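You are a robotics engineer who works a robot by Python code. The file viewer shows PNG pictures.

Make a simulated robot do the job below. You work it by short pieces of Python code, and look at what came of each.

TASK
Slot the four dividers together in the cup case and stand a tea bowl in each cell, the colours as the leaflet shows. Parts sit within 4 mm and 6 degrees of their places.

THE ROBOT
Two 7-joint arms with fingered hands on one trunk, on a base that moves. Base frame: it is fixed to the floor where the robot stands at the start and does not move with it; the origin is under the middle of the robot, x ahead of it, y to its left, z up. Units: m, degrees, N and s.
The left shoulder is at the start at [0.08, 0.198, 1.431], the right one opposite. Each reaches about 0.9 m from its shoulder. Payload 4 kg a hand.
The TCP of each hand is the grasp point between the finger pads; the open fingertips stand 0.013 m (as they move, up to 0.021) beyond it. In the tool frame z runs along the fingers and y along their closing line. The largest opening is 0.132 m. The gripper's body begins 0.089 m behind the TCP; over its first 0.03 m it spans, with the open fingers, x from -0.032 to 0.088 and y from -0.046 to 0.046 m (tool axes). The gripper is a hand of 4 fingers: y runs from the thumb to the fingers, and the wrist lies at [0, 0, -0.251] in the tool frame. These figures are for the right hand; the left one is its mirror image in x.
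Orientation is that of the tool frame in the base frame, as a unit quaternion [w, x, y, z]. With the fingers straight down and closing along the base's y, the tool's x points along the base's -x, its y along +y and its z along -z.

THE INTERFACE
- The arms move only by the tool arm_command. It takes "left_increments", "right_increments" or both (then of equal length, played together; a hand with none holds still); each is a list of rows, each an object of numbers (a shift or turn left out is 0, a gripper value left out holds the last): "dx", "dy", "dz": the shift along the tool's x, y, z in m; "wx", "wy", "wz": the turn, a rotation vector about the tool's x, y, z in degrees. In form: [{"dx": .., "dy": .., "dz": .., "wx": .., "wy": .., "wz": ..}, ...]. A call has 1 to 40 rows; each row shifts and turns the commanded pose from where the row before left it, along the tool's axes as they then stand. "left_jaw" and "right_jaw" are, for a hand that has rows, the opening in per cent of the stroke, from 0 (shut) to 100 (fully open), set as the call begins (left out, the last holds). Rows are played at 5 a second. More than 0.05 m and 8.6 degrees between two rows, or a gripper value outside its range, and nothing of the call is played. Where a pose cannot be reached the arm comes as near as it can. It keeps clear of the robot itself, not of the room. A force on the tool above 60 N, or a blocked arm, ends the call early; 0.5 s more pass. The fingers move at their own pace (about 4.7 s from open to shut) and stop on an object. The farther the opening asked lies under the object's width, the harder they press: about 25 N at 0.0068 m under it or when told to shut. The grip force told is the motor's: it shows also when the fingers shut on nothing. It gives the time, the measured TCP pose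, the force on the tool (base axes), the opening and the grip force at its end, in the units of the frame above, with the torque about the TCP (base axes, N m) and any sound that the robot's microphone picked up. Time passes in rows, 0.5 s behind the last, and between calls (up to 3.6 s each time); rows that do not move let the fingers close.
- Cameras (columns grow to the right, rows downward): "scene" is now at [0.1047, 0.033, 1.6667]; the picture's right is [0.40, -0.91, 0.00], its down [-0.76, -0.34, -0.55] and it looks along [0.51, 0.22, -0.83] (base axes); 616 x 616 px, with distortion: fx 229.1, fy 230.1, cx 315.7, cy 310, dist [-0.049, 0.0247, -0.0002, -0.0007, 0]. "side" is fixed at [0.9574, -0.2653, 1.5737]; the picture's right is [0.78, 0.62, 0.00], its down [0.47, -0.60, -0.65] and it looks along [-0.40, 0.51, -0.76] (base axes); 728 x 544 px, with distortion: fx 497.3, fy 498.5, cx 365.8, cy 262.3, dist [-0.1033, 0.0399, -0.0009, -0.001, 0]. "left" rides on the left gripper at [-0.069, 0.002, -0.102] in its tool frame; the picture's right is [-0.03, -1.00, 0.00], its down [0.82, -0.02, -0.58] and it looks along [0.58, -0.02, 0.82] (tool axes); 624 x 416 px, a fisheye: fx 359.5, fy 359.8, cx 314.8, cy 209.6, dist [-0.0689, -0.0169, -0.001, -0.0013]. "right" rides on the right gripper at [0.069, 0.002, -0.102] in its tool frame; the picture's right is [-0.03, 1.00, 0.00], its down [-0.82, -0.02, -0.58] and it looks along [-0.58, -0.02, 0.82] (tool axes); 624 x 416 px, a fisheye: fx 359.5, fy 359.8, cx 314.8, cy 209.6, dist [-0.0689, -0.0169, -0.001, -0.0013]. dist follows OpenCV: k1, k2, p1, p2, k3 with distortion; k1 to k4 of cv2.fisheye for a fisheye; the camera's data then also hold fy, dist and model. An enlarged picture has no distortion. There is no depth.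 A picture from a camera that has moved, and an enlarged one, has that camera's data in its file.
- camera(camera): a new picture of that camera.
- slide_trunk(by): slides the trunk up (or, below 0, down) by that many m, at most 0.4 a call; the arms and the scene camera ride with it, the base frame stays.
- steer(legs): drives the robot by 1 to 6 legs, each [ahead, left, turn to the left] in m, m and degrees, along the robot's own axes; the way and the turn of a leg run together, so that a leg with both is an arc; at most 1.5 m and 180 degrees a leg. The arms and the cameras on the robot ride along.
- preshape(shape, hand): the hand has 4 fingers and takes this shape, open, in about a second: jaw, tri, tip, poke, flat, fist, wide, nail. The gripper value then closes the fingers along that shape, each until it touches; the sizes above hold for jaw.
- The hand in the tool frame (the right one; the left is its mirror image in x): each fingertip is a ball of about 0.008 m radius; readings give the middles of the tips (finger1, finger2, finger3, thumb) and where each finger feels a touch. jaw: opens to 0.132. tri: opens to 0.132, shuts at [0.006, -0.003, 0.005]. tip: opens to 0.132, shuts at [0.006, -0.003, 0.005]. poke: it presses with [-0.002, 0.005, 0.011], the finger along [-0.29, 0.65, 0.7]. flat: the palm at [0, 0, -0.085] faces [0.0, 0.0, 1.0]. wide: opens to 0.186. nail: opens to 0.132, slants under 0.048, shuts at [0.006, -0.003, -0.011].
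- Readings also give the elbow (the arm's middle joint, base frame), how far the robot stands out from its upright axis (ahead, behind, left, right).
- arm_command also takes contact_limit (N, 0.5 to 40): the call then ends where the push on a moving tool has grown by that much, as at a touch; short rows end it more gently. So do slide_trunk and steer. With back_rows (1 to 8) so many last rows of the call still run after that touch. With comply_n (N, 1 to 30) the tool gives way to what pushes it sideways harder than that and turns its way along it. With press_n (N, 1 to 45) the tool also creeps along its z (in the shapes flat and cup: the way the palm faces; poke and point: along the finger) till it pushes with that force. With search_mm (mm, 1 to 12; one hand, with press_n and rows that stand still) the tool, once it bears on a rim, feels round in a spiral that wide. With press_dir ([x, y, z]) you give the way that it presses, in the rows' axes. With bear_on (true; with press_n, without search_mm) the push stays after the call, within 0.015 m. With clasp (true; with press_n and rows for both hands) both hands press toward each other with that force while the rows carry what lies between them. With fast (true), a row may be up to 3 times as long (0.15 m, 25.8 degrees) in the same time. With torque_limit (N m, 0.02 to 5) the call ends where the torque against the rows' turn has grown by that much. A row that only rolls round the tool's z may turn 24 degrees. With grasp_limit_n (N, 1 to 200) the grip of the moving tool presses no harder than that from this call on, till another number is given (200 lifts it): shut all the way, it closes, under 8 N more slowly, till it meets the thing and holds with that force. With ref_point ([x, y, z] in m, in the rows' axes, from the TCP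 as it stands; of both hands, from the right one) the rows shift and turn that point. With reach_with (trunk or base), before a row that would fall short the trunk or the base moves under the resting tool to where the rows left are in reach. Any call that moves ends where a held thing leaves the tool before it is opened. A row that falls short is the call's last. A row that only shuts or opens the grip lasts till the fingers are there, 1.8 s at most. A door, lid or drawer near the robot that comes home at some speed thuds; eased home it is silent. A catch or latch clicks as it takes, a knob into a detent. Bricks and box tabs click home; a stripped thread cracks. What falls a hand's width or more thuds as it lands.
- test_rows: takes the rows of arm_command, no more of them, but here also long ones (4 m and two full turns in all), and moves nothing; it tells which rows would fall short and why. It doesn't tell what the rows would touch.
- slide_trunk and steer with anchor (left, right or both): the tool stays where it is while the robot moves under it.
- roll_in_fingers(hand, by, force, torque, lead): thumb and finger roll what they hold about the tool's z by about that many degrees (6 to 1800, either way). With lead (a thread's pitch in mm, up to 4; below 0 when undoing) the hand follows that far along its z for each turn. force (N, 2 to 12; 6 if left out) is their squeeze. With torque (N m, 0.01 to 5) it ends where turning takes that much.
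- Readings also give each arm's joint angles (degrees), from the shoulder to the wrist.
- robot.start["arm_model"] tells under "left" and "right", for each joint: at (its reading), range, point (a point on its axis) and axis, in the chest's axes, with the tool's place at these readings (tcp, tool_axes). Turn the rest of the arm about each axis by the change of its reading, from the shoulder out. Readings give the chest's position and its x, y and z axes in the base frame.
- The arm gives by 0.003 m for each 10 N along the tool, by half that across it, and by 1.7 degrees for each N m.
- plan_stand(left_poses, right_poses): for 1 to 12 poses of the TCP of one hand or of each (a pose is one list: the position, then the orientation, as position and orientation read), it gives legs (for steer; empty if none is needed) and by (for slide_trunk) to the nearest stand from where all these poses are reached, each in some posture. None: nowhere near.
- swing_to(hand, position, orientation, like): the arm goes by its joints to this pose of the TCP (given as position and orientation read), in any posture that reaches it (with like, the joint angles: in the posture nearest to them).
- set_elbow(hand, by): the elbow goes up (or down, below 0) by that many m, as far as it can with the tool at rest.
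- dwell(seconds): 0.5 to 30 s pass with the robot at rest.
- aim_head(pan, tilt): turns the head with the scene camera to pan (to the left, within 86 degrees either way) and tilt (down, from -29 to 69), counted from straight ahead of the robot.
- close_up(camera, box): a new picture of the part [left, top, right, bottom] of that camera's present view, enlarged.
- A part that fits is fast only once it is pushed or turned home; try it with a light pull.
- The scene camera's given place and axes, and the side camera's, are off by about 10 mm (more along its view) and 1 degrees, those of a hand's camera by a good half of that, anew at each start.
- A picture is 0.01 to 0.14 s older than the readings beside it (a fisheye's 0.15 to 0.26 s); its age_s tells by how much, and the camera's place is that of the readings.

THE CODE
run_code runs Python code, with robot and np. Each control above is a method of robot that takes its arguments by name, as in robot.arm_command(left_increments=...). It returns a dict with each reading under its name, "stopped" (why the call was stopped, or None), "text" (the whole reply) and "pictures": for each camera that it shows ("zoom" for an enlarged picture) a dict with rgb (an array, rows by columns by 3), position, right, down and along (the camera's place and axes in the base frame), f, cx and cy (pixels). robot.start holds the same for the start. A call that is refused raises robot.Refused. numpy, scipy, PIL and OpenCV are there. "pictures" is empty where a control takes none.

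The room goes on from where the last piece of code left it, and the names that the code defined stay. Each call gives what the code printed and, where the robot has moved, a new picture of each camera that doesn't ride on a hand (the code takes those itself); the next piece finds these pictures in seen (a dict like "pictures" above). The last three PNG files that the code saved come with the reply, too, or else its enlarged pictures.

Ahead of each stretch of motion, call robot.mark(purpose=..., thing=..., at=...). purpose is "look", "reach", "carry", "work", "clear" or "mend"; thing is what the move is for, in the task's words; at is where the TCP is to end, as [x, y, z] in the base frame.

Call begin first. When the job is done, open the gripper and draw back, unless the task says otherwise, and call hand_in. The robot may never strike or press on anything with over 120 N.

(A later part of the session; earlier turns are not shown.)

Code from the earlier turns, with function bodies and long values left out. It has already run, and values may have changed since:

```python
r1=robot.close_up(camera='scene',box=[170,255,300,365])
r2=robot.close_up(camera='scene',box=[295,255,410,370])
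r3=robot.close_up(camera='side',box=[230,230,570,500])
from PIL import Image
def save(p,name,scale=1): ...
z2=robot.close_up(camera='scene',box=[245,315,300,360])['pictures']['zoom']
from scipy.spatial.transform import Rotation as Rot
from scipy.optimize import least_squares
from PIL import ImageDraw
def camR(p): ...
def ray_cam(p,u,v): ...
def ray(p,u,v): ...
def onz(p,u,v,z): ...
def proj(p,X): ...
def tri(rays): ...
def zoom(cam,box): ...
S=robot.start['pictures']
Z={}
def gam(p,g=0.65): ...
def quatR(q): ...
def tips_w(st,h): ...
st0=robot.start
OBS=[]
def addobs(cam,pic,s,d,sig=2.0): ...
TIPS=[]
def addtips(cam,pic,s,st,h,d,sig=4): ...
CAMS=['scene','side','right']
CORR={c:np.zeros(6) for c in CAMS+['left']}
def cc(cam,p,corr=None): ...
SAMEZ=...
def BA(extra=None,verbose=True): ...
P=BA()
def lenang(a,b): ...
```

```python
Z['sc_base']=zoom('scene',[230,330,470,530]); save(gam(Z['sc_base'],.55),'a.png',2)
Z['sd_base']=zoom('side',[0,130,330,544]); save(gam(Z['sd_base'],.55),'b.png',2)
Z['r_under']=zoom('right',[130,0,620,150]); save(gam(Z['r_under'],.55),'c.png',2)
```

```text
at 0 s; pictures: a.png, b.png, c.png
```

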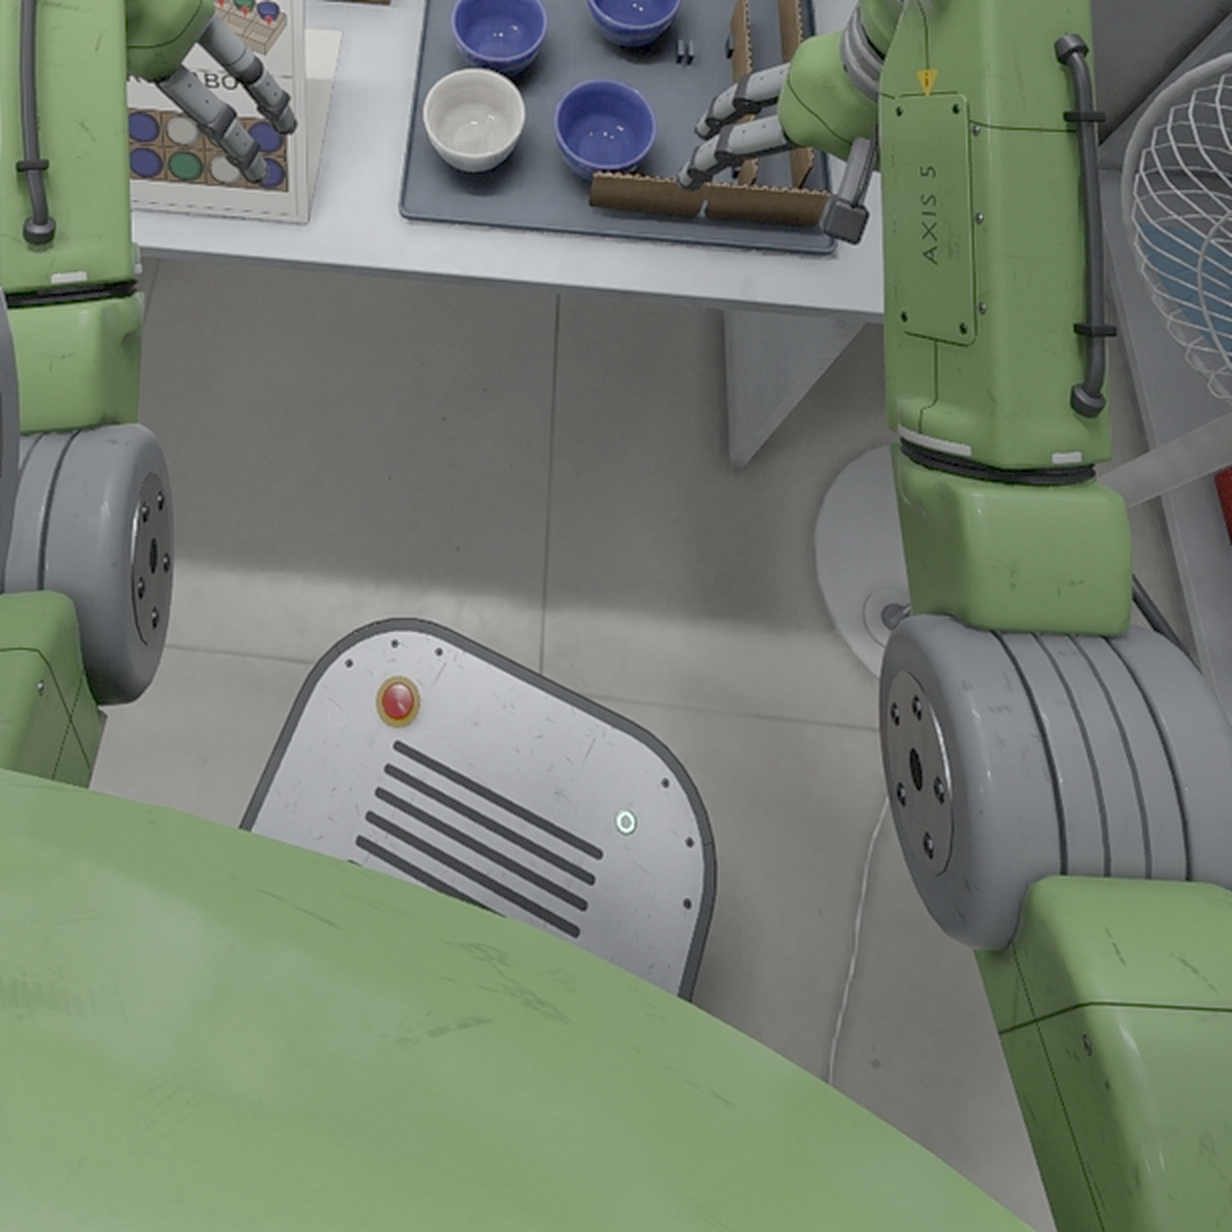

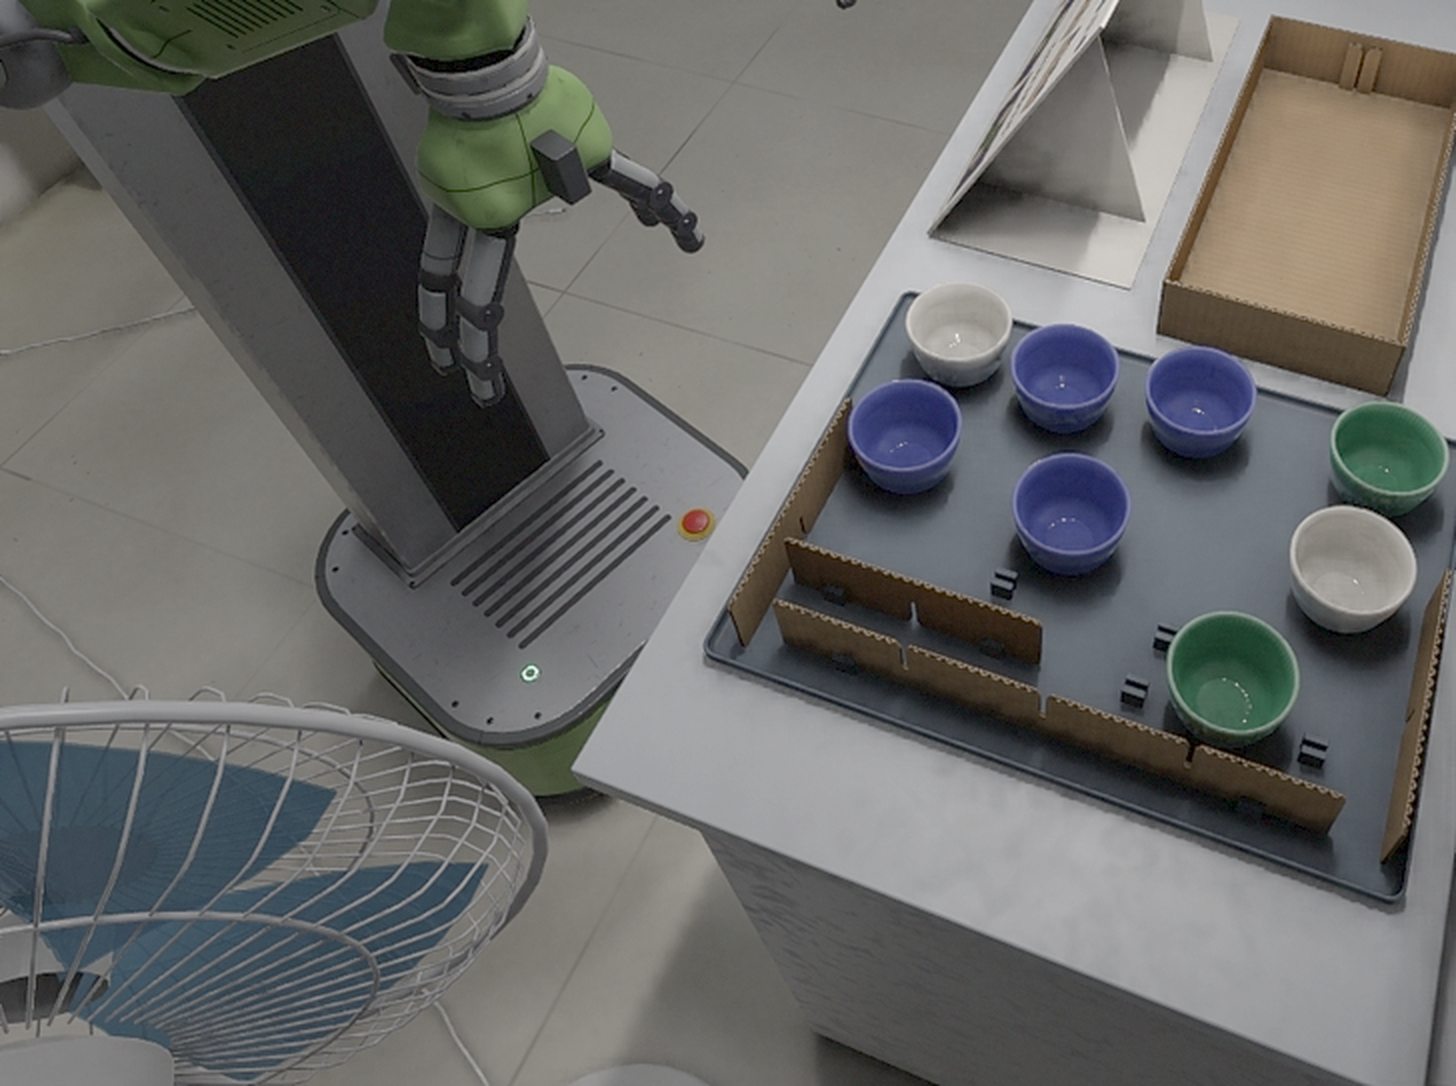

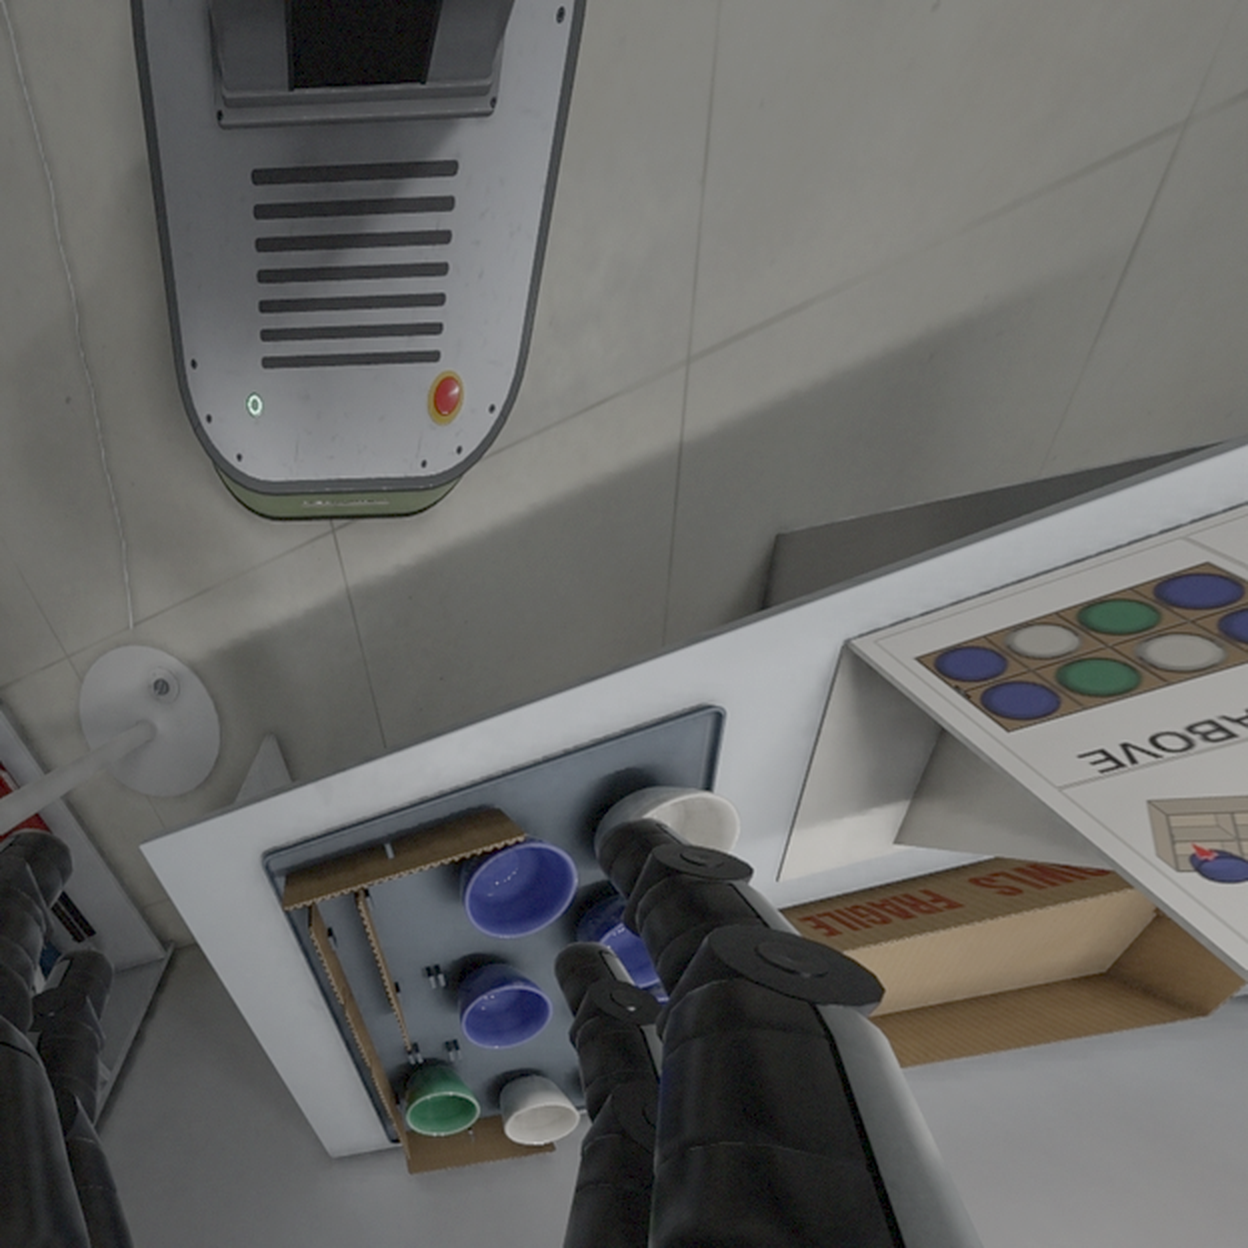

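```python
TA=np.radians(18.2); U=np.array([np.cos(TA),np.sin(TA),0]); V=np.array([-np.sin(TA),np.cos(TA),0]); UP=np.array([0,0,1.])
RT=np.array([U,V,UP]).T
def uv(X): return np.asarray(X)@RT
def W(u,v,z): return RT@np.array([u,v,z])
def R_(cam,p,s,u,v): return ray(cc(cam,p),(u+.5)/s-.5,(v+.5)/s-.5)
def OZ(cam,p,s,u,v,z): o,d=R_(cam,p,s,u,v); return o+d*(z-o[2])/d[2]
print('panel right foot',uv(OZ('scene',Z['sc_base'],2,737,467,0)),uv(OZ('right',Z['r_under'],2,272,736,0)))
print('panel left foot',uv(OZ('right',Z['r_under'],2,778,535,0)))
X,e=tri([R_('scene',Z['sc_base'],2,625,821),R_('side',Z['sd_base'],2,530,673),R_('right',Z['r_under'],2,254,405)]);print('led',X,e); zb=X[2]
print('base front',OZ('right',Z['r_under'],2,345,494,zb),'side',OZ('right',Z['r_under'],2,155,200,zb),OZ('right',Z['r_under'],2,555,200,zb),'column',OZ('right',Z['r_under'],2,225,105,zb),OZ('right',Z['r_under'],2,490,95,zb))
print('fan hub',*(lambda a:(uv(a[0]),a[1]))(tri([R_('scene',S['scene'],1,507,384),R_('side',S['side'],1,5,505)])))
print('fan foot',uv(OZ('right',Z['r_under'],2,148,735,0.03)))
print('table far left',uv(OZ('side',Z['sd_case'],1.5,932,50,.7803)))
for n in ['A_tl','A_tr','B_tn','B_tf','C_tl','C_tr','L_tn','L_tf','K_tnr','K_tfr','K_tfl','K_tnl','F_tr','F_tl','F_br','T_nr','T_fr']: print(n,uv(P[n]))
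Z['sd_b1']=zoom('side',[295,230,475,365]); save(gam(Z['sd_b1']),'a.png',2)
Z['sd_wall']=zoom('side',[480,380,640,544]); save(gam(Z['sd_wall'],.5),'b.png',1.2)
Z['sd_wall2']=zoom('side',[520,0,680,200]); save(gam(Z['sd_wall2'],.5),'c.png',1.2)
```

```text
panel right foot [ 0.5082 -0.344   0.    ] [ 0.5163 -0.3372  0.    ]
panel left foot [0.5115 0.7176 0.    ]
led [ 0.1416 -0.128   0.2568] [0.0011, 0.0018, 0.001]
base front [ 0.2304 -0.0048  0.2568] side [-0.013  -0.2245  0.2568] [-0.0002  0.2271  0.2568] column [-0.0668 -0.1374  0.2568] [-0.0642  0.141   0.2568]
fan hub [ 0.3694 -0.5713  0.9542] [0.0041, 0.0041]
fan foot [ 0.4127 -0.6066  0.03  ]
table far left [0.9942 0.7446 0.7803]
A_tl [ 0.5188 -0.0704  0.8439]
A_tr [ 0.5179 -0.2511  0.8438]
B_tn [ 0.5303 -0.1947  0.8438]
B_tf [ 0.7124 -0.1944  0.8438]
C_tl [ 0.9573 -0.0643  0.8439]
C_tr [ 0.9563 -0.2452  0.8438]
L_tn [ 0.5447 -0.2396  0.8438]
L_tf [ 0.9179 -0.2393  0.8438]
K_tnr [0.7071 0.1233 0.8455]
K_tfr [0.9004 0.1216 0.8455]
K_tfl [0.9039 0.5069 0.8455]
K_tnl [0.7106 0.5085 0.8455]
F_tr [0.6307 0.1644 1.0442]
F_tl [0.6297 0.5824 1.0441]
F_br [0.4802 0.1631 0.7864]
T_nr [ 0.4504 -0.3667  0.7803]
T_fr [ 0.9966 -0.3667  0.7803]
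at 0 s; pictures: a.png, b.png, c.png
```

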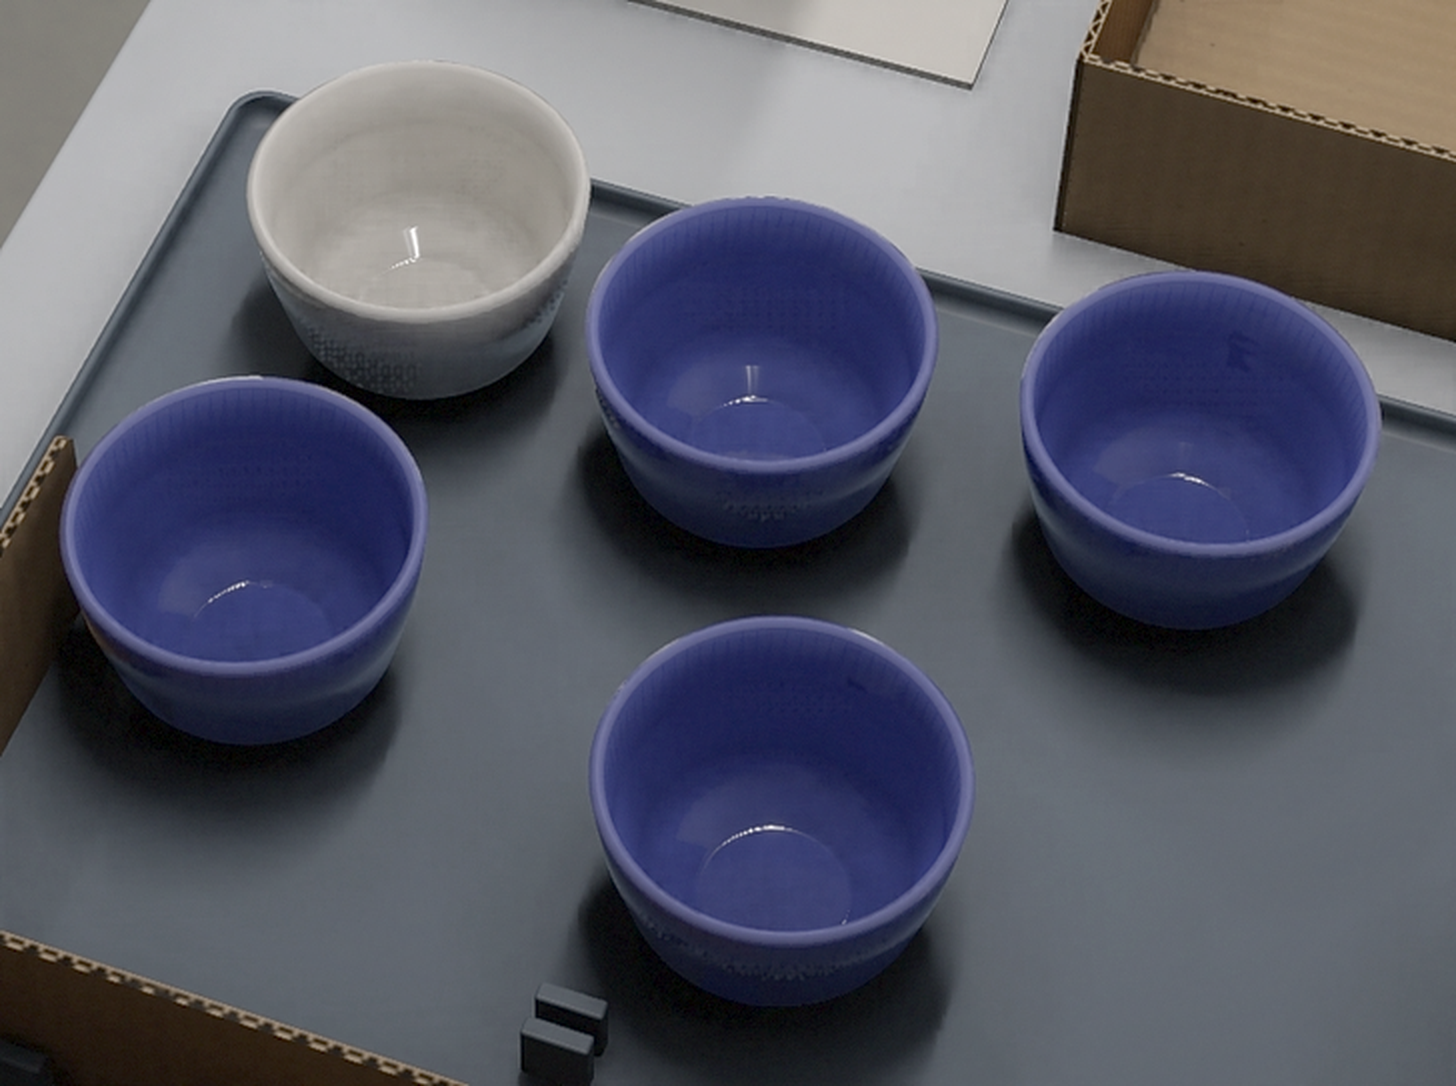

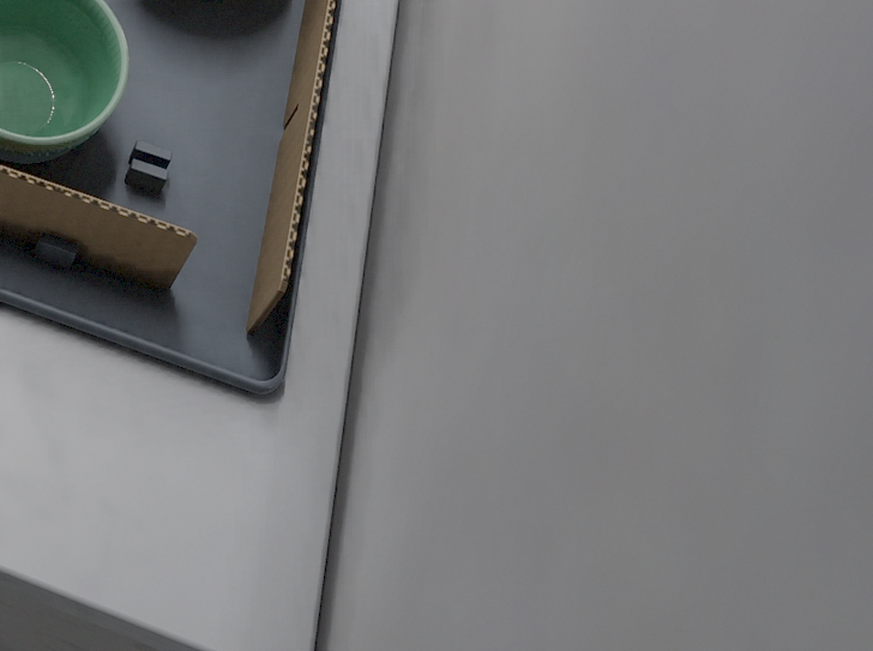

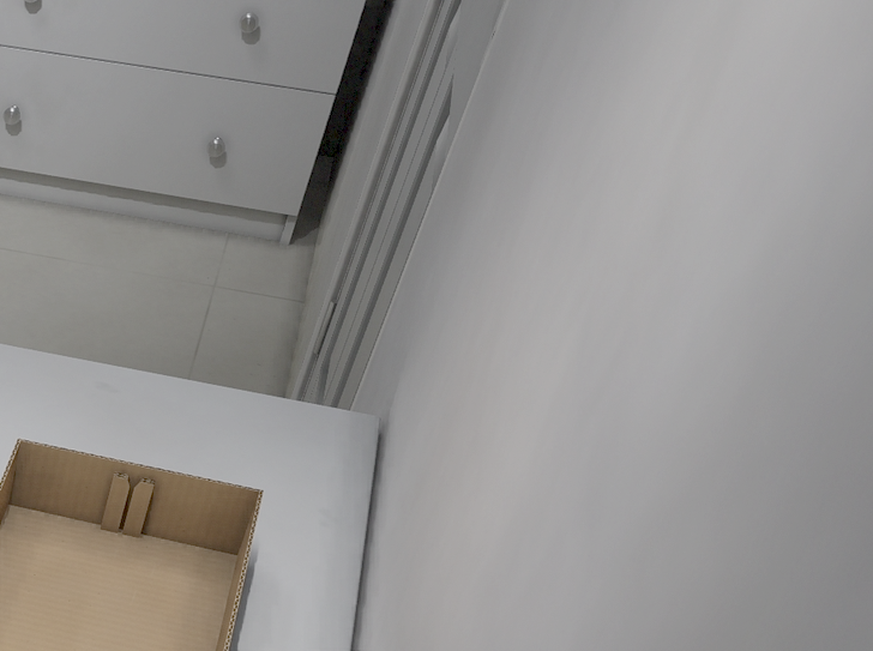

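```python
print('wall',uv(OZ('side',Z['sd_wall2'],1.2,288,385,0)),uv(OZ('side',Z['sd_wall2'],1.2,312,260,0)),uv(OZ('right',Z['r_under'],2,155,910,0)))
from scipy.ndimage import map_coordinates, gaussian_filter
TH=np.linspace(0,2*np.pi,720,endpoint=False)
def raydist_circle(o,d,c,R):
    Q=c+R*np.c_[np.cos(TH),np.sin(TH),0*TH]
    D=np.linalg.norm(np.cross(Q-o,d),axis=1).min()
    h=o+d*(c[2]-o[2])/d[2]
    return D*np.sign(np.linalg.norm((h-c)[:2])-R)
rs=[(R_('side',Z['sd_b1'],2,*p),s) for p,s in [((589,780),1),((975,780),1),((780,616),1),((785,931),-1)]]+[(R_('scene',Z['sc_near'],2,*p),s) for p,s in [((177,222),1),((506,228),1),((340,86),1),((340,344),-1)]]+[(R_('right',Z['r_near'],2,*p),s) for p,s in [((1148,912),1),((950,1055),1),((1000,833),-1)]]
c0=OZ('side',Z['sd_b1'],2,782,780,.84)
s=least_squares(lambda x:[(raydist_circle(o,d,x[:3],x[3])-sg*x[4])*1000 for (o,d),sg in rs],np.r_[c0,.04,.002],diff_step=1e-4)
print(s.x,uv(s.x[:3]),s.fun)
ZR,RM,rm=s.x[2:]
Z['sd_all']=r3['pictures']['zoom']; Z['sc_all']=r2['pictures']['zoom']
bp={'Wn':((256,47),(147,412)),'B1':((339,81),(174,317)),'B2':((446,101),(168,216)),'Gl':((594,146),(184,96)),'Wf':((565,237),(293,109)),'Gr':((471,324),(412,164)),'Bm':((345,191),(317,283)),'Bn':((214,128),(286,425))}
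BW={}
for n,(a,b) in bp.items():
    X1=OZ('side',Z['sd_all'],1,*a,ZR);X2=OZ('scene',Z['sc_all'],1,*b,ZR);BW[n]=(X1+X2)/2;print(n,uv(X1),uv(X2))
```

```text
wall [0.9962 2.0655 0.    ] [0.993  2.5273 0.    ] [ 0.8516 -0.8641  0.    ]
[0.6987 0.126  0.8404 0.0402 0.0017] [ 0.7031 -0.0985  0.8404] [ 0.2108 -0.1884 -0.0476  0.2809  0.0649 -0.2506  0.3271 -0.0014  0.1436 -0.306  -0.3278]
Wn [0.5665 0.0309 0.8404] [0.565  0.0322 0.8404]
B1 [0.659  0.0177 0.8404] [0.6553 0.0176 0.8404]
B2 [0.7633 0.0293 0.8404] [0.7596 0.0304 0.8404]
Gl [0.9047 0.0248 0.8404] [0.9027 0.0261 0.8404]
Wf [ 0.8965 -0.0796  0.8404] [ 0.895  -0.0755  0.8404]
Gr [ 0.8396 -0.1853  0.8404] [ 0.8377 -0.1823  0.8404]
Bm [ 0.7043 -0.1002  0.8404] [ 0.7    -0.0988  0.8404]
Bn [ 0.5667 -0.0763  0.8404] [ 0.5636 -0.0758  0.8404]
at 0 s; pictures: none, as the robot has not moved
```

```python
AM=robot.start['arm_model']
def fk(h,q):
    m=AM[h]; R=np.eye(3); t=np.zeros(3); pts=[]; Rs=[]
    for i in range(7):
        p=np.array(m['point'][i]); a=np.array(m['axis'][i]); a=a/np.linalg.norm(a)
        pts.append(R@p+t)
        Ri=Rot.from_rotvec(a*np.radians(q[i]-m['at'][i])).as_matrix()
        t=R@(p-Ri@p)+t; R=R@Ri; Rs.append((R,t))
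    return R@np.array(m['tcp'])+t, R@np.array(m['tool_axes']).T, np.array(pts), Rs
R0=np.diag([-1.,1,-1])
def Rz(d): return Rot.from_euler('z',d,degrees=True).as_matrix()
def Ryaw(psi): return Rz(18.2+psi)@R0
def ik(h,cp,cR,p,R,q0=None,j3=None):
    pl=cR.T@(p-cp); Rl=cR.T@R; rg=np.array(AM[h]['range'])
    q0=np.array(AM[h]['at'] if q0 is None else q0,float)
    def f(q):
        a,b,_,_=fk(h,q)
        return np.r_[(a-pl)*1000,Rot.from_matrix(b.T@Rl).as_rotvec()*200,0.002*((q[2]-q[3]) if j3 is None else (q[2]-j3))]
    best=None
    for d7 in (0,-120,120):
        qq=np.clip(q0+np.r_[np.zeros(6),d7],rg[:,0]+1,rg[:,1]-1)
        s=least_squares(f,qq,bounds=(rg[:,0],rg[:,1]),max_nfev=150)
        e=np.linalg.norm(s.fun[:6])
        if best is None or e<best[1]: best=(s.x,e)
        if e<.5: break
    return best
def segdist(a0,a1,b0,b1):
    A=a0+np.linspace(0,1,60)[:,None]*(a1-a0);B=b0+np.linspace(0,1,120)[:,None]*(b1-b0)
    return np.linalg.norm(A[:,None]-B[None],axis=2).min()
def leafclear(h,q,cp,cR):
    pts=fk(h,q)[2]@cR.T+cp
    return segdist(pts[4],pts[5],P['F_tr'],P['F_tl']),segdist(pts[3],pts[3],P['F_tr'],P['F_tl'])
tiltC=Rot.from_rotvec(-V*np.radians(20)).as_matrix()
poses={'L':(W(.7313,-.2395,.835),Ryaw(0)),'Lp':(W(.8055,.315,.833),Ryaw(90)),'B':(W(.6214,-.1945,.835),Ryaw(0)),'A':(W(.5184,-.1607,.835),Ryaw(-90)),'Ah':(W(.5184,-.1607,.92),Ryaw(-90)),'C':(W(.9568,-.155,.835),tiltC@Ryaw(-90)),
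's1':(W(.8055,.22,.833),Ryaw(0)),'s2':(W(.8055,.315,.833),Ryaw(0)),'s3':(W(.8055,.41,.833),Ryaw(0)),
'Wn':(W(.566,.031,.835),Ryaw(0)),'Wnh':(W(.566,.031,.92),Ryaw(0)),'n1':(W(.757,.173,.833),Ryaw(45)),'n2':(W(.758,.268,.833),Ryaw(45)),'n3':(W(.758,.363,.833),Ryaw(45)),'n4':(W(.759,.458,.833),Ryaw(45)),'f4':(W(.854,.457,.833),Ryaw(45))}
print(uv((tiltC@Ryaw(-90))[:,2]))
for su,sv in [(.39,.30)]:
    cp=W(su,sv,1.4313); cR=Rz(18.2)
    for n,(p,R) in poses.items():
        q,e=ik('right',cp,cR,p,R); q2,e2=ik('right',cp,cR,p,R,q,j3=85)
        print(n,np.round(q),round(e,1),np.round(leafclear('right',q,cp,cR),3),'|',np.round(q2),np.round(leafclear('right',q2,cp,cR),3))
za=zoom('side',[0,0,340,200]); im=Image.fromarray(gam(za)).resize((1456,1086)); d=ImageDraw.Draw(im)
for h in ('right','left'):
    pts=fk(h,AM[h]['at'])[2]@np.array(st0['chest axes'])+st0['chest position']
    px=proj(cc('side',za),pts)*2; d.line([tuple(x) for x in px],fill='red',width=2)
    for k in (.04,.06):
        px=proj(cc('side',za),pts[4:6]-[0,0,k])*2; d.line([tuple(x) for x in px],fill='yellow',width=1)
im.save('a.png')
zb_=zoom('left',[300,150,623,415]); save(gam(zb_),'b.png',1.5)
```

```text
[ 0.342   0.     -0.9397]
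L [ 52.  -1.  42.  42. 149. 100.   7.] 0.0 [0.251 0.219] | [ 52.  -3.  70.   2. 157.  81.  14.] [0.277 0.273]
Lp [-32. -10.  47.  47. 149. 101.   1.] 0.0 [0.062 0.135] | [-32. -14.  77.   6. 156.  82.   9.] [0.108 0.19 ]
B [ 63. -28.  56.  56. 148. 102.  -4.] 0.0 [0.213 0.204] | [ 63. -35.  84.  24. 155.  86.   2.] [0.233 0.243]
A [ 79. -45.  63.  63. 150.  99.  71.] 0.0 [0.207 0.209] | [ 79. -53.  85.  42. 154.  88.  75.] [0.222 0.237]
Ah [ 79. -52.  73.  73. 141. 116.  62.] 0.0 [0.224 0.222] | [ 79. -59.  85.  64. 145. 109.  66.] [0.233 0.238]
C [ 31.  32. -12.  65. 164.  81. 125.] 12.9 [0.22  0.182] | [ 31.  32. -12.  65. 164.  81. 125.] [0.22  0.182]
s1 [-19. -21.  53.  53. 148. 102.  78.] 0.0 [0.059 0.158] | [-19. -28.  81.  19. 155.  86.  84.] [0.094 0.193]
s2 [-32. -10.  47.  47. 149. 101.  91.] 0.0 [0.062 0.135] | [-32. -14.  77.   5. 157.  82.  99.] [0.108 0.19 ]
s3 [-42.   7.  37.  37. 151.  97. 103.] 0.0 [0.077 0.131] | [-42.   6.  60.   2. 157.  81. 109.] [0.118 0.188]
Wn [ 36. -66.  49.  94. 153.  92.  27.] 0.0 [0.153 0.333] | [ 36. -66.  49.  94. 153.  92.  27.] [0.153 0.333]
Wnh [ 36. -66.  43. 115. 143. 113.  17.] 0.0 [0.193 0.347] | [ 36. -66.  43. 115. 143. 113.  17.] [0.193 0.347]
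n1 [-14. -37.  60.  60. 149. 100.  28.] 0.0 [0.059 0.208] | [-14. -45.  85.  33. 155.  87.  33.] [0.078 0.227]
n2 [-30. -27.  56.  56. 149. 101.  43.] 0.0 [0.055 0.177] | [-30. -35.  84.  23. 155.  86.  50.] [0.082 0.206]
n3 [-42. -13.  48.  48. 149. 101.  56.] 0.0 [0.058 0.144] | [-42. -17.  78.  10. 156.  84.  63.] [0.091 0.192]
n4 [-51.   7.  37.  37. 151.  97.  66.] 0.0 [0.071 0.138] | [-51.   7.  59.   2. 157.  81.  73.] [0.103 0.191]
f4 [-43.  33.  19.  19. 156.  84.  63.] 0.0 [0.134 0.174] | [-43.  37.  25.   2. 159.  76.  66.] [0.157 0.209]
at 0 s; pictures: a.png, b.png
```

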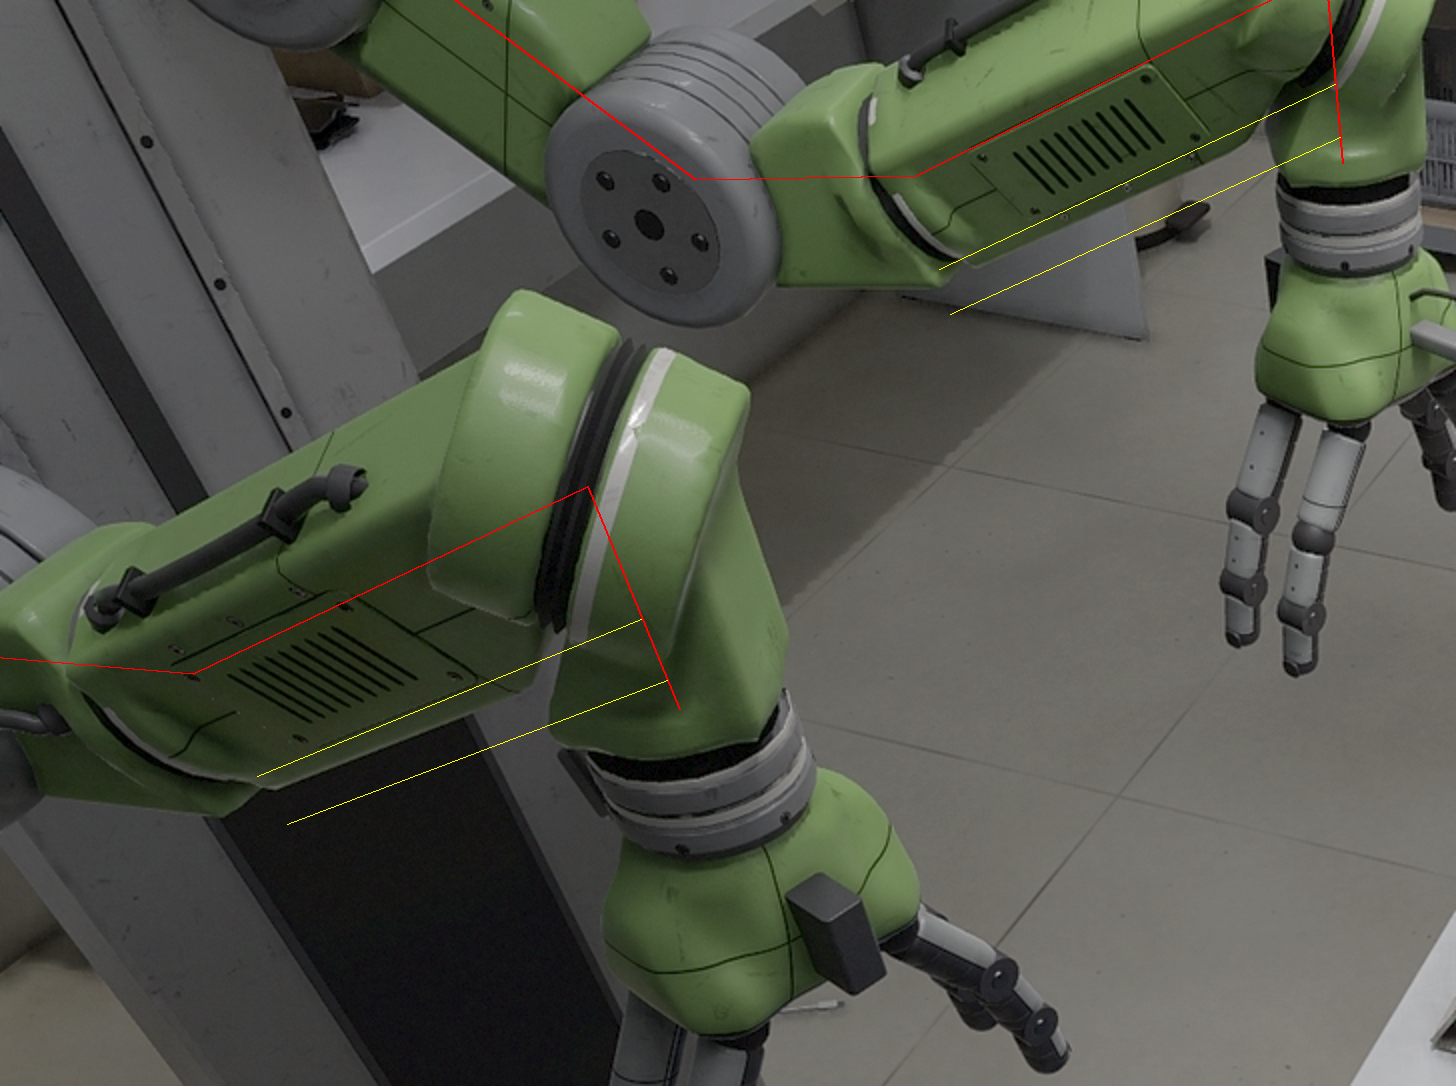

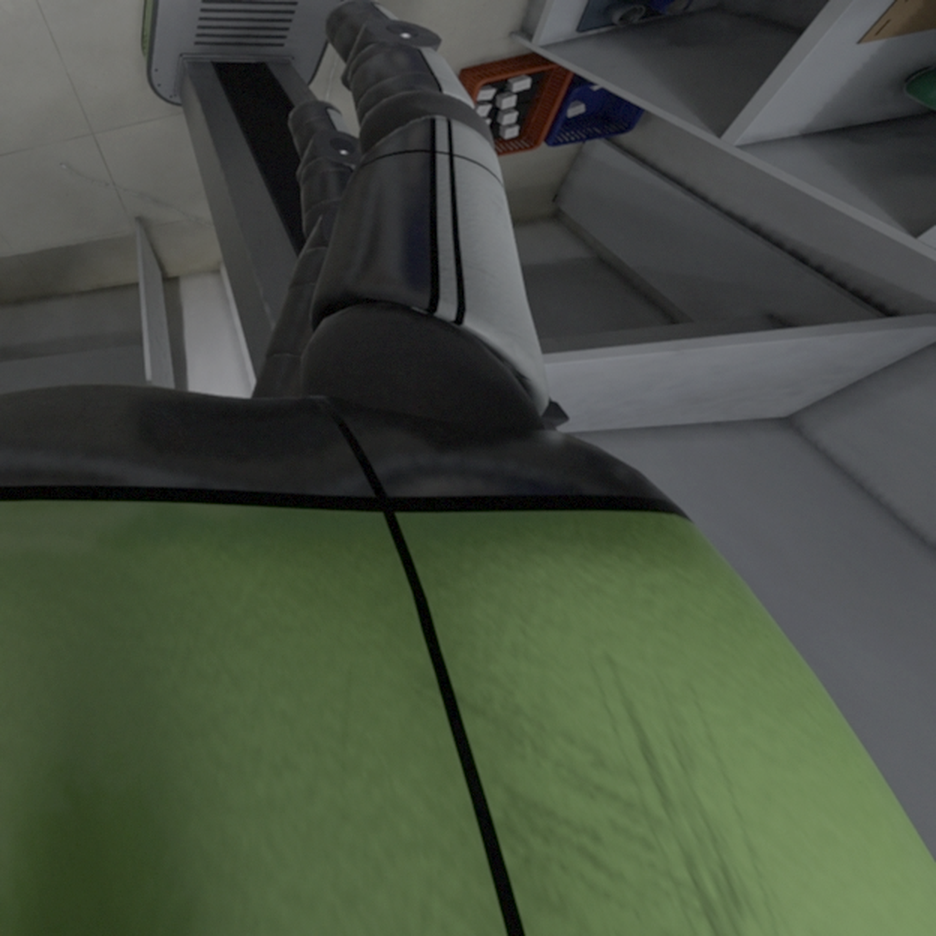

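```python
ST=dict(robot.start)
def pose(h,st=None):
    st=st or ST; return np.array(st[h+'_position']),quatR(st[h+'_orientation'])
def inc(p0,Ra,p1,Rb):
    d=Ra.T@(p1-p0); w=np.degrees(Rot.from_matrix(Ra.T@Rb).as_rotvec())
    return dict(dx=float(d[0]),dy=float(d[1]),dz=float(d[2]),wx=float(w[0]),wy=float(w[1]),wz=float(w[2]))
def rows_of(p,R,seq):
    out=[]
    for p1,R1 in seq: out.append(inc(p,R,p1,R1)); p,R=p1,R1
    return out
def virt(stand,p,R):
    su,sv,hd=stand; Q=Rz(18.2+hd); return Q.T@(p-W(su,sv,0))+[.003,.002,0],Q.T@R
def vtest(stand,seq,h='right'):
    rows=rows_of(*pose(h),[virt(stand,*s) for s in seq])
    return robot.test_rows(**{h+'_increments':rows})
r=vtest((.39,.30,0),[(W(.73,-.1,.95),Ryaw(0)),poses['Ah'],poses['A']]); print({k:v for k,v in r.items()})
for stand in [(.39,.30,0),(.37,.33,0),(.36,.30,0)]:
    print(stand)
    for n in ['A','Wn','f4','C']:
        p,R=poses[n]
        print('  ',n,vtest(stand,[(W(.75,0,.95),Ryaw(0)),(p+[0,0,.085],R),(p,R)])['text'])
```

```text
{'stopped': None, 'text': 'every row is in reach\nright fingertips at the last pose, as now bent (base frame): [[0.206, -0.441, 0.831], [0.206, -0.477, 0.831], [0.058, -0.477, 0.831], [0.058, -0.441, 0.831]]', 'every row is in reach': '', 'right fingertips at the last pose, as now bent (base frame)': [[0.206, -0.441, 0.831], [0.206, -0.477, 0.831], [0.058, -0.477, 0.831], [0.058, -0.441, 0.831]], 'pictures': {}}
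(0.39, 0.3, 0)
   A every row is in reach
right fingertips at the last pose, as now bent (base frame): [[0.206, -0.441, 0.831], [0.206, -0.477, 0.831], [0.058, -0.477, 0.831], [0.058, -0.441, 0.831]]
   Wn right hand would fall short: row 2, 3 (row 2: the arm would meet the robot's body; short by 0.117 m and 0.0 degrees; no clear posture reaches the last pose from here; it does with the base 0.1 m ahead and 0.0 to the left; it does with the tool turned by [-15.0, 0.0, 0.0] degrees about the base axes; with reach_with the robot looks for a place from which the rows are in reach)
right fingertips at the last pose, as now bent (base frame): [[0.161, -0.194, 0.831], [0.197, -0.194, 0.831], [0.197, -0.342, 0.831], [0.161, -0.342, 0.831]]
   f4 every row is in reach
right fingertips at the last pose, as now bent (base frame): [[0.402, 0.198, 0.829], [0.428, 0.223, 0.829], [0.533, 0.119, 0.83], [0.507, 0.093, 0.83]]
   C right hand would fall short: row 3 (row 3: joint 5 at its end (1 is at the shoulder); short by 0.043 m and 0.0 degrees; another posture of the arm reaches the last pose; with reach_with the robot looks for a place from which the rows are in reach)
right fingertips at the last pose, as now bent (base frame): [[0.641, -0.436, 0.857], [0.641, -0.472, 0.857], [0.502, -0.472, 0.806], [0.502, -0.436, 0.806]]
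(0.37, 0.33, 0)
   A every row is in reach
right fingertips at the last pose, as now bent (base frame): [[0.226, -0.471, 0.831], [0.226, -0.507, 0.831], [0.078, -0.507, 0.831], [0.078, -0.471, 0.831]]
   Wn right hand would fall short: row 2, 3 (row 2: the arm would meet the robot's body; short by 0.094 m and 0.0 degrees; no clear posture reaches the last pose from here; it does with the base 0.1 m ahead and 0.0 to the left; it does with the tool turned by [0.0, 15.0, 0.0] degrees about the base axes; with reach_with the robot looks for a place from which the rows are in reach)
right fingertips at the last pose, as now bent (base frame): [[0.181, -0.224, 0.831], [0.217, -0.224, 0.831], [0.217, -0.372, 0.831], [0.181, -0.372, 0.831]]
   f4 every row is in reach
right fingertips at the last pose, as now bent (base frame): [[0.422, 0.168, 0.829], [0.448, 0.193, 0.829], [0.553, 0.089, 0.83], [0.527, 0.063, 0.83]]
   C right hand would fall short: row 3 (row 3: joint 3, 5 at its end (1 is at the shoulder); short by 0.065 m and 1.0 degrees; another posture of the arm reaches the last pose; with reach_with the robot looks for a place from which the rows are in reach)
right fingertips at the last pose, as now bent (base frame): [[0.661, -0.466, 0.857], [0.661, -0.502, 0.857], [0.522, -0.502, 0.807], [0.522, -0.466, 0.807]]
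(0.36, 0.3, 0)
   A every row is in reach
right fingertips at the last pose, as now bent (base frame): [[0.236, -0.441, 0.831], [0.236, -0.477, 0.831], [0.088, -0.477, 0.831], [0.088, -0.441, 0.831]]
   Wn right hand would fall short: row 2, 3 (row 2: the arm would meet the robot's body; short by 0.082 m and 0.0 degrees; no clear posture reaches the last pose from here; it does with the base 0.1 m ahead and 0.0 to the left; it does with the tool turned by [-15.0, 0.0, 0.0] degrees about the base axes; with reach_with the robot looks for a place from which the rows are in reach)
right fingertips at the last pose, as now bent (base frame): [[0.191, -0.194, 0.831], [0.227, -0.194, 0.831], [0.227, -0.342, 0.831], [0.191, -0.342, 0.831]]
   f4 every row is in reach
right fingertips at the last pose, as now bent (base frame): [[0.432, 0.198, 0.829], [0.458, 0.223, 0.829], [0.563, 0.119, 0.83], [0.537, 0.093, 0.83]]
   C right hand would fall short: row 3 (row 3: joint 5 at its end (1 is at the shoulder); short by 0.057 m and 0.0 degrees; another posture of the arm reaches the last pose; with reach_with the robot looks for a place from which the rows are in reach)
right fingertips at the last pose, as now bent (base frame): [[0.671, -0.436, 0.857], [0.671, -0.472, 0.857], [0.532, -0.472, 0.807], [0.532, -0.436, 0.807]]
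at 0 s; pictures: scene, side
```

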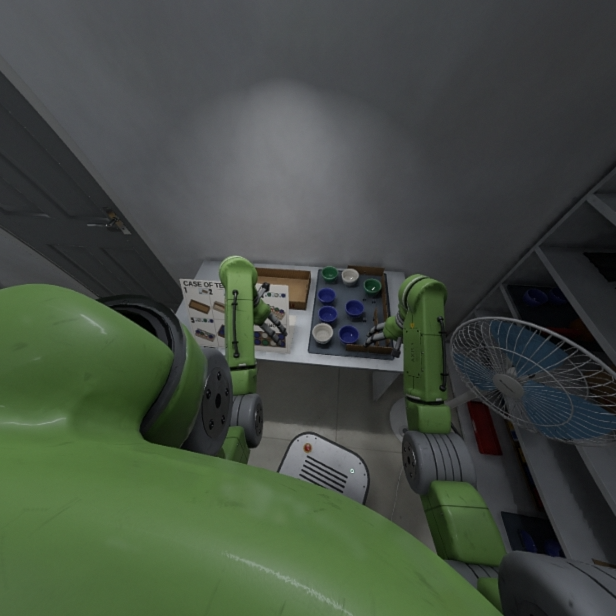

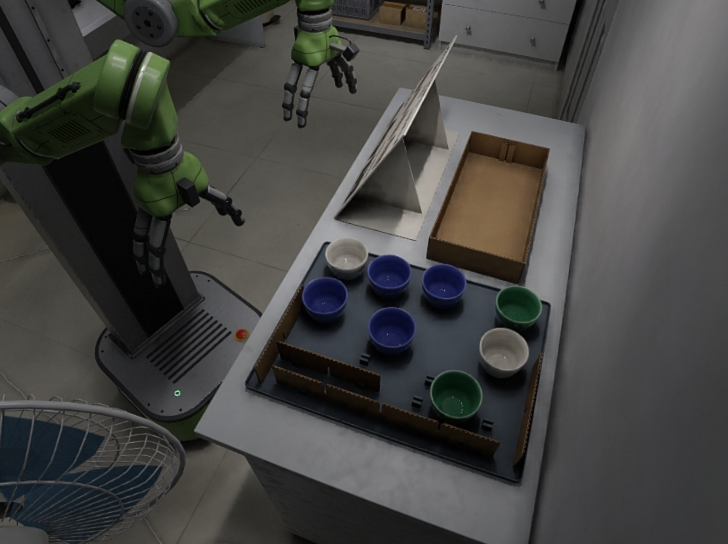

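```python
def rot(ax,d): return Rot.from_rotvec(np.asarray(ax)*np.radians(d)).as_matrix()
for stand in [(.41,.28,0),(.42,.30,0),(.40,.26,0)]:
    print(stand)
    for n in ['A','f4']:
        p,R=poses[n]
        print('  ',n,vtest(stand,[(W(.75,-.1,.95),Ryaw(0)),(p+[0,0,.085],R),(p,R)])['text'].split('\n')[0][:130])
    for t in (12,16,20):
      for s_ in (0,-8):
        R=rot(-V,t)@rot(U,s_)@Ryaw(-90); p=poses['C'][0]
        q,e=ik('right',W(stand[0],stand[1],1.4313),Rz(18.2),p,R)
        print('  C',t,s_,uv(R[:,2]),np.round(q),vtest(stand,[(W(.75,0,.95),Ryaw(0)),(p+[0,0,.085],R),(p,R)])['text'].split('\n')[0][:130])
```

```text
(0.41, 0.28, 0)
   A every row is in reach
   f4 every row is in reach
  C 12 0 [ 0.2079  0.     -0.9781] [ 30.  14.  32.  32. 163.  80. 126.] every row is in reach
  C 12 -8 [ 0.2059 -0.1392 -0.9686] [ 26.   9.  35.  35. 156.  77. 134.] every row is in reach
  C 16 0 [ 0.2756  0.     -0.9613] [ 31.  19.   8.  58. 164.  85. 123.] every row is in reach
  C 16 -8 [ 0.273  -0.1392 -0.9519] [ 27.   5.  37.  37. 160.  73. 134.] every row is in reach
  C 20 0 [ 0.342   0.     -0.9397] [ 31.  26. -12.  73. 164.  84. 124.] right hand would fall short: row 3 (row 3: joint 5 at its end (1 is at the shoulder); short by 0.028 m and 0.0 degrees; another po
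  C 20 -8 [ 0.3387 -0.1392 -0.9305] [ 28.   1.  39.  39. 163.  68. 134.] every row is in reach
(0.42, 0.3, 0)
   A every row is in reach
   f4 every row is in reach
  C 12 0 [ 0.2079  0.     -0.9781] [ 32.  15.  32.  32. 164.  80. 123.] every row is in reach
  C 12 -8 [ 0.2059 -0.1392 -0.9686] [ 29.   9.  35.  35. 157.  77. 131.] every row is in reach
  C 16 0 [ 0.2756  0.     -0.9613] [ 33.  26.  -6.  66. 164.  86. 120.] every row is in reach
  C 16 -8 [ 0.273  -0.1392 -0.9519] [ 30.   5.  37.  37. 161.  73. 131.] every row is in reach
  C 20 0 [ 0.342   0.     -0.9397] [ 33.  26. -12.  73. 164.  85. 121.] right hand would fall short: row 3 (row 3: joint 5 at its end (1 is at the shoulder); short by 0.034 m and 0.0 degrees; another po
  C 20 -8 [ 0.3387 -0.1392 -0.9305] [ 31.   3.  34.  44. 164.  70. 130.] every row is in reach
(0.4, 0.26, 0)
   A every row is in reach
   f4 every row is in reach
  C 12 0 [ 0.2079  0.     -0.9781] [ 27.  14.  32.  32. 163.  80. 129.] every row is in reach
  C 12 -8 [ 0.2059 -0.1392 -0.9686] [ 23.  10.  35.  35. 155.  77. 137.] every row is in reach
  C 16 0 [ 0.2756  0.     -0.9613] [ 28.  16.  15.  53. 164.  83. 126.] every row is in reach
  C 16 -8 [ 0.273  -0.1392 -0.9519] [ 24.   5.  37.  37. 159.  73. 137.] every row is in reach
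  C 20 0 [ 0.342   0.     -0.9397] [ 28.  26. -12.  74. 164.  83. 127.] right hand would fall short: row 3 (row 3: joint 5 at its end (1 is at the shoulder); short by 0.022 m and 0.0 degrees; another po
  C 20 -8 [ 0.3387 -0.1392 -0.9305] [ 25.   1.  39.  39. 162.  68. 137.] every row is in reach
at 0 s; pictures: scene, side
```

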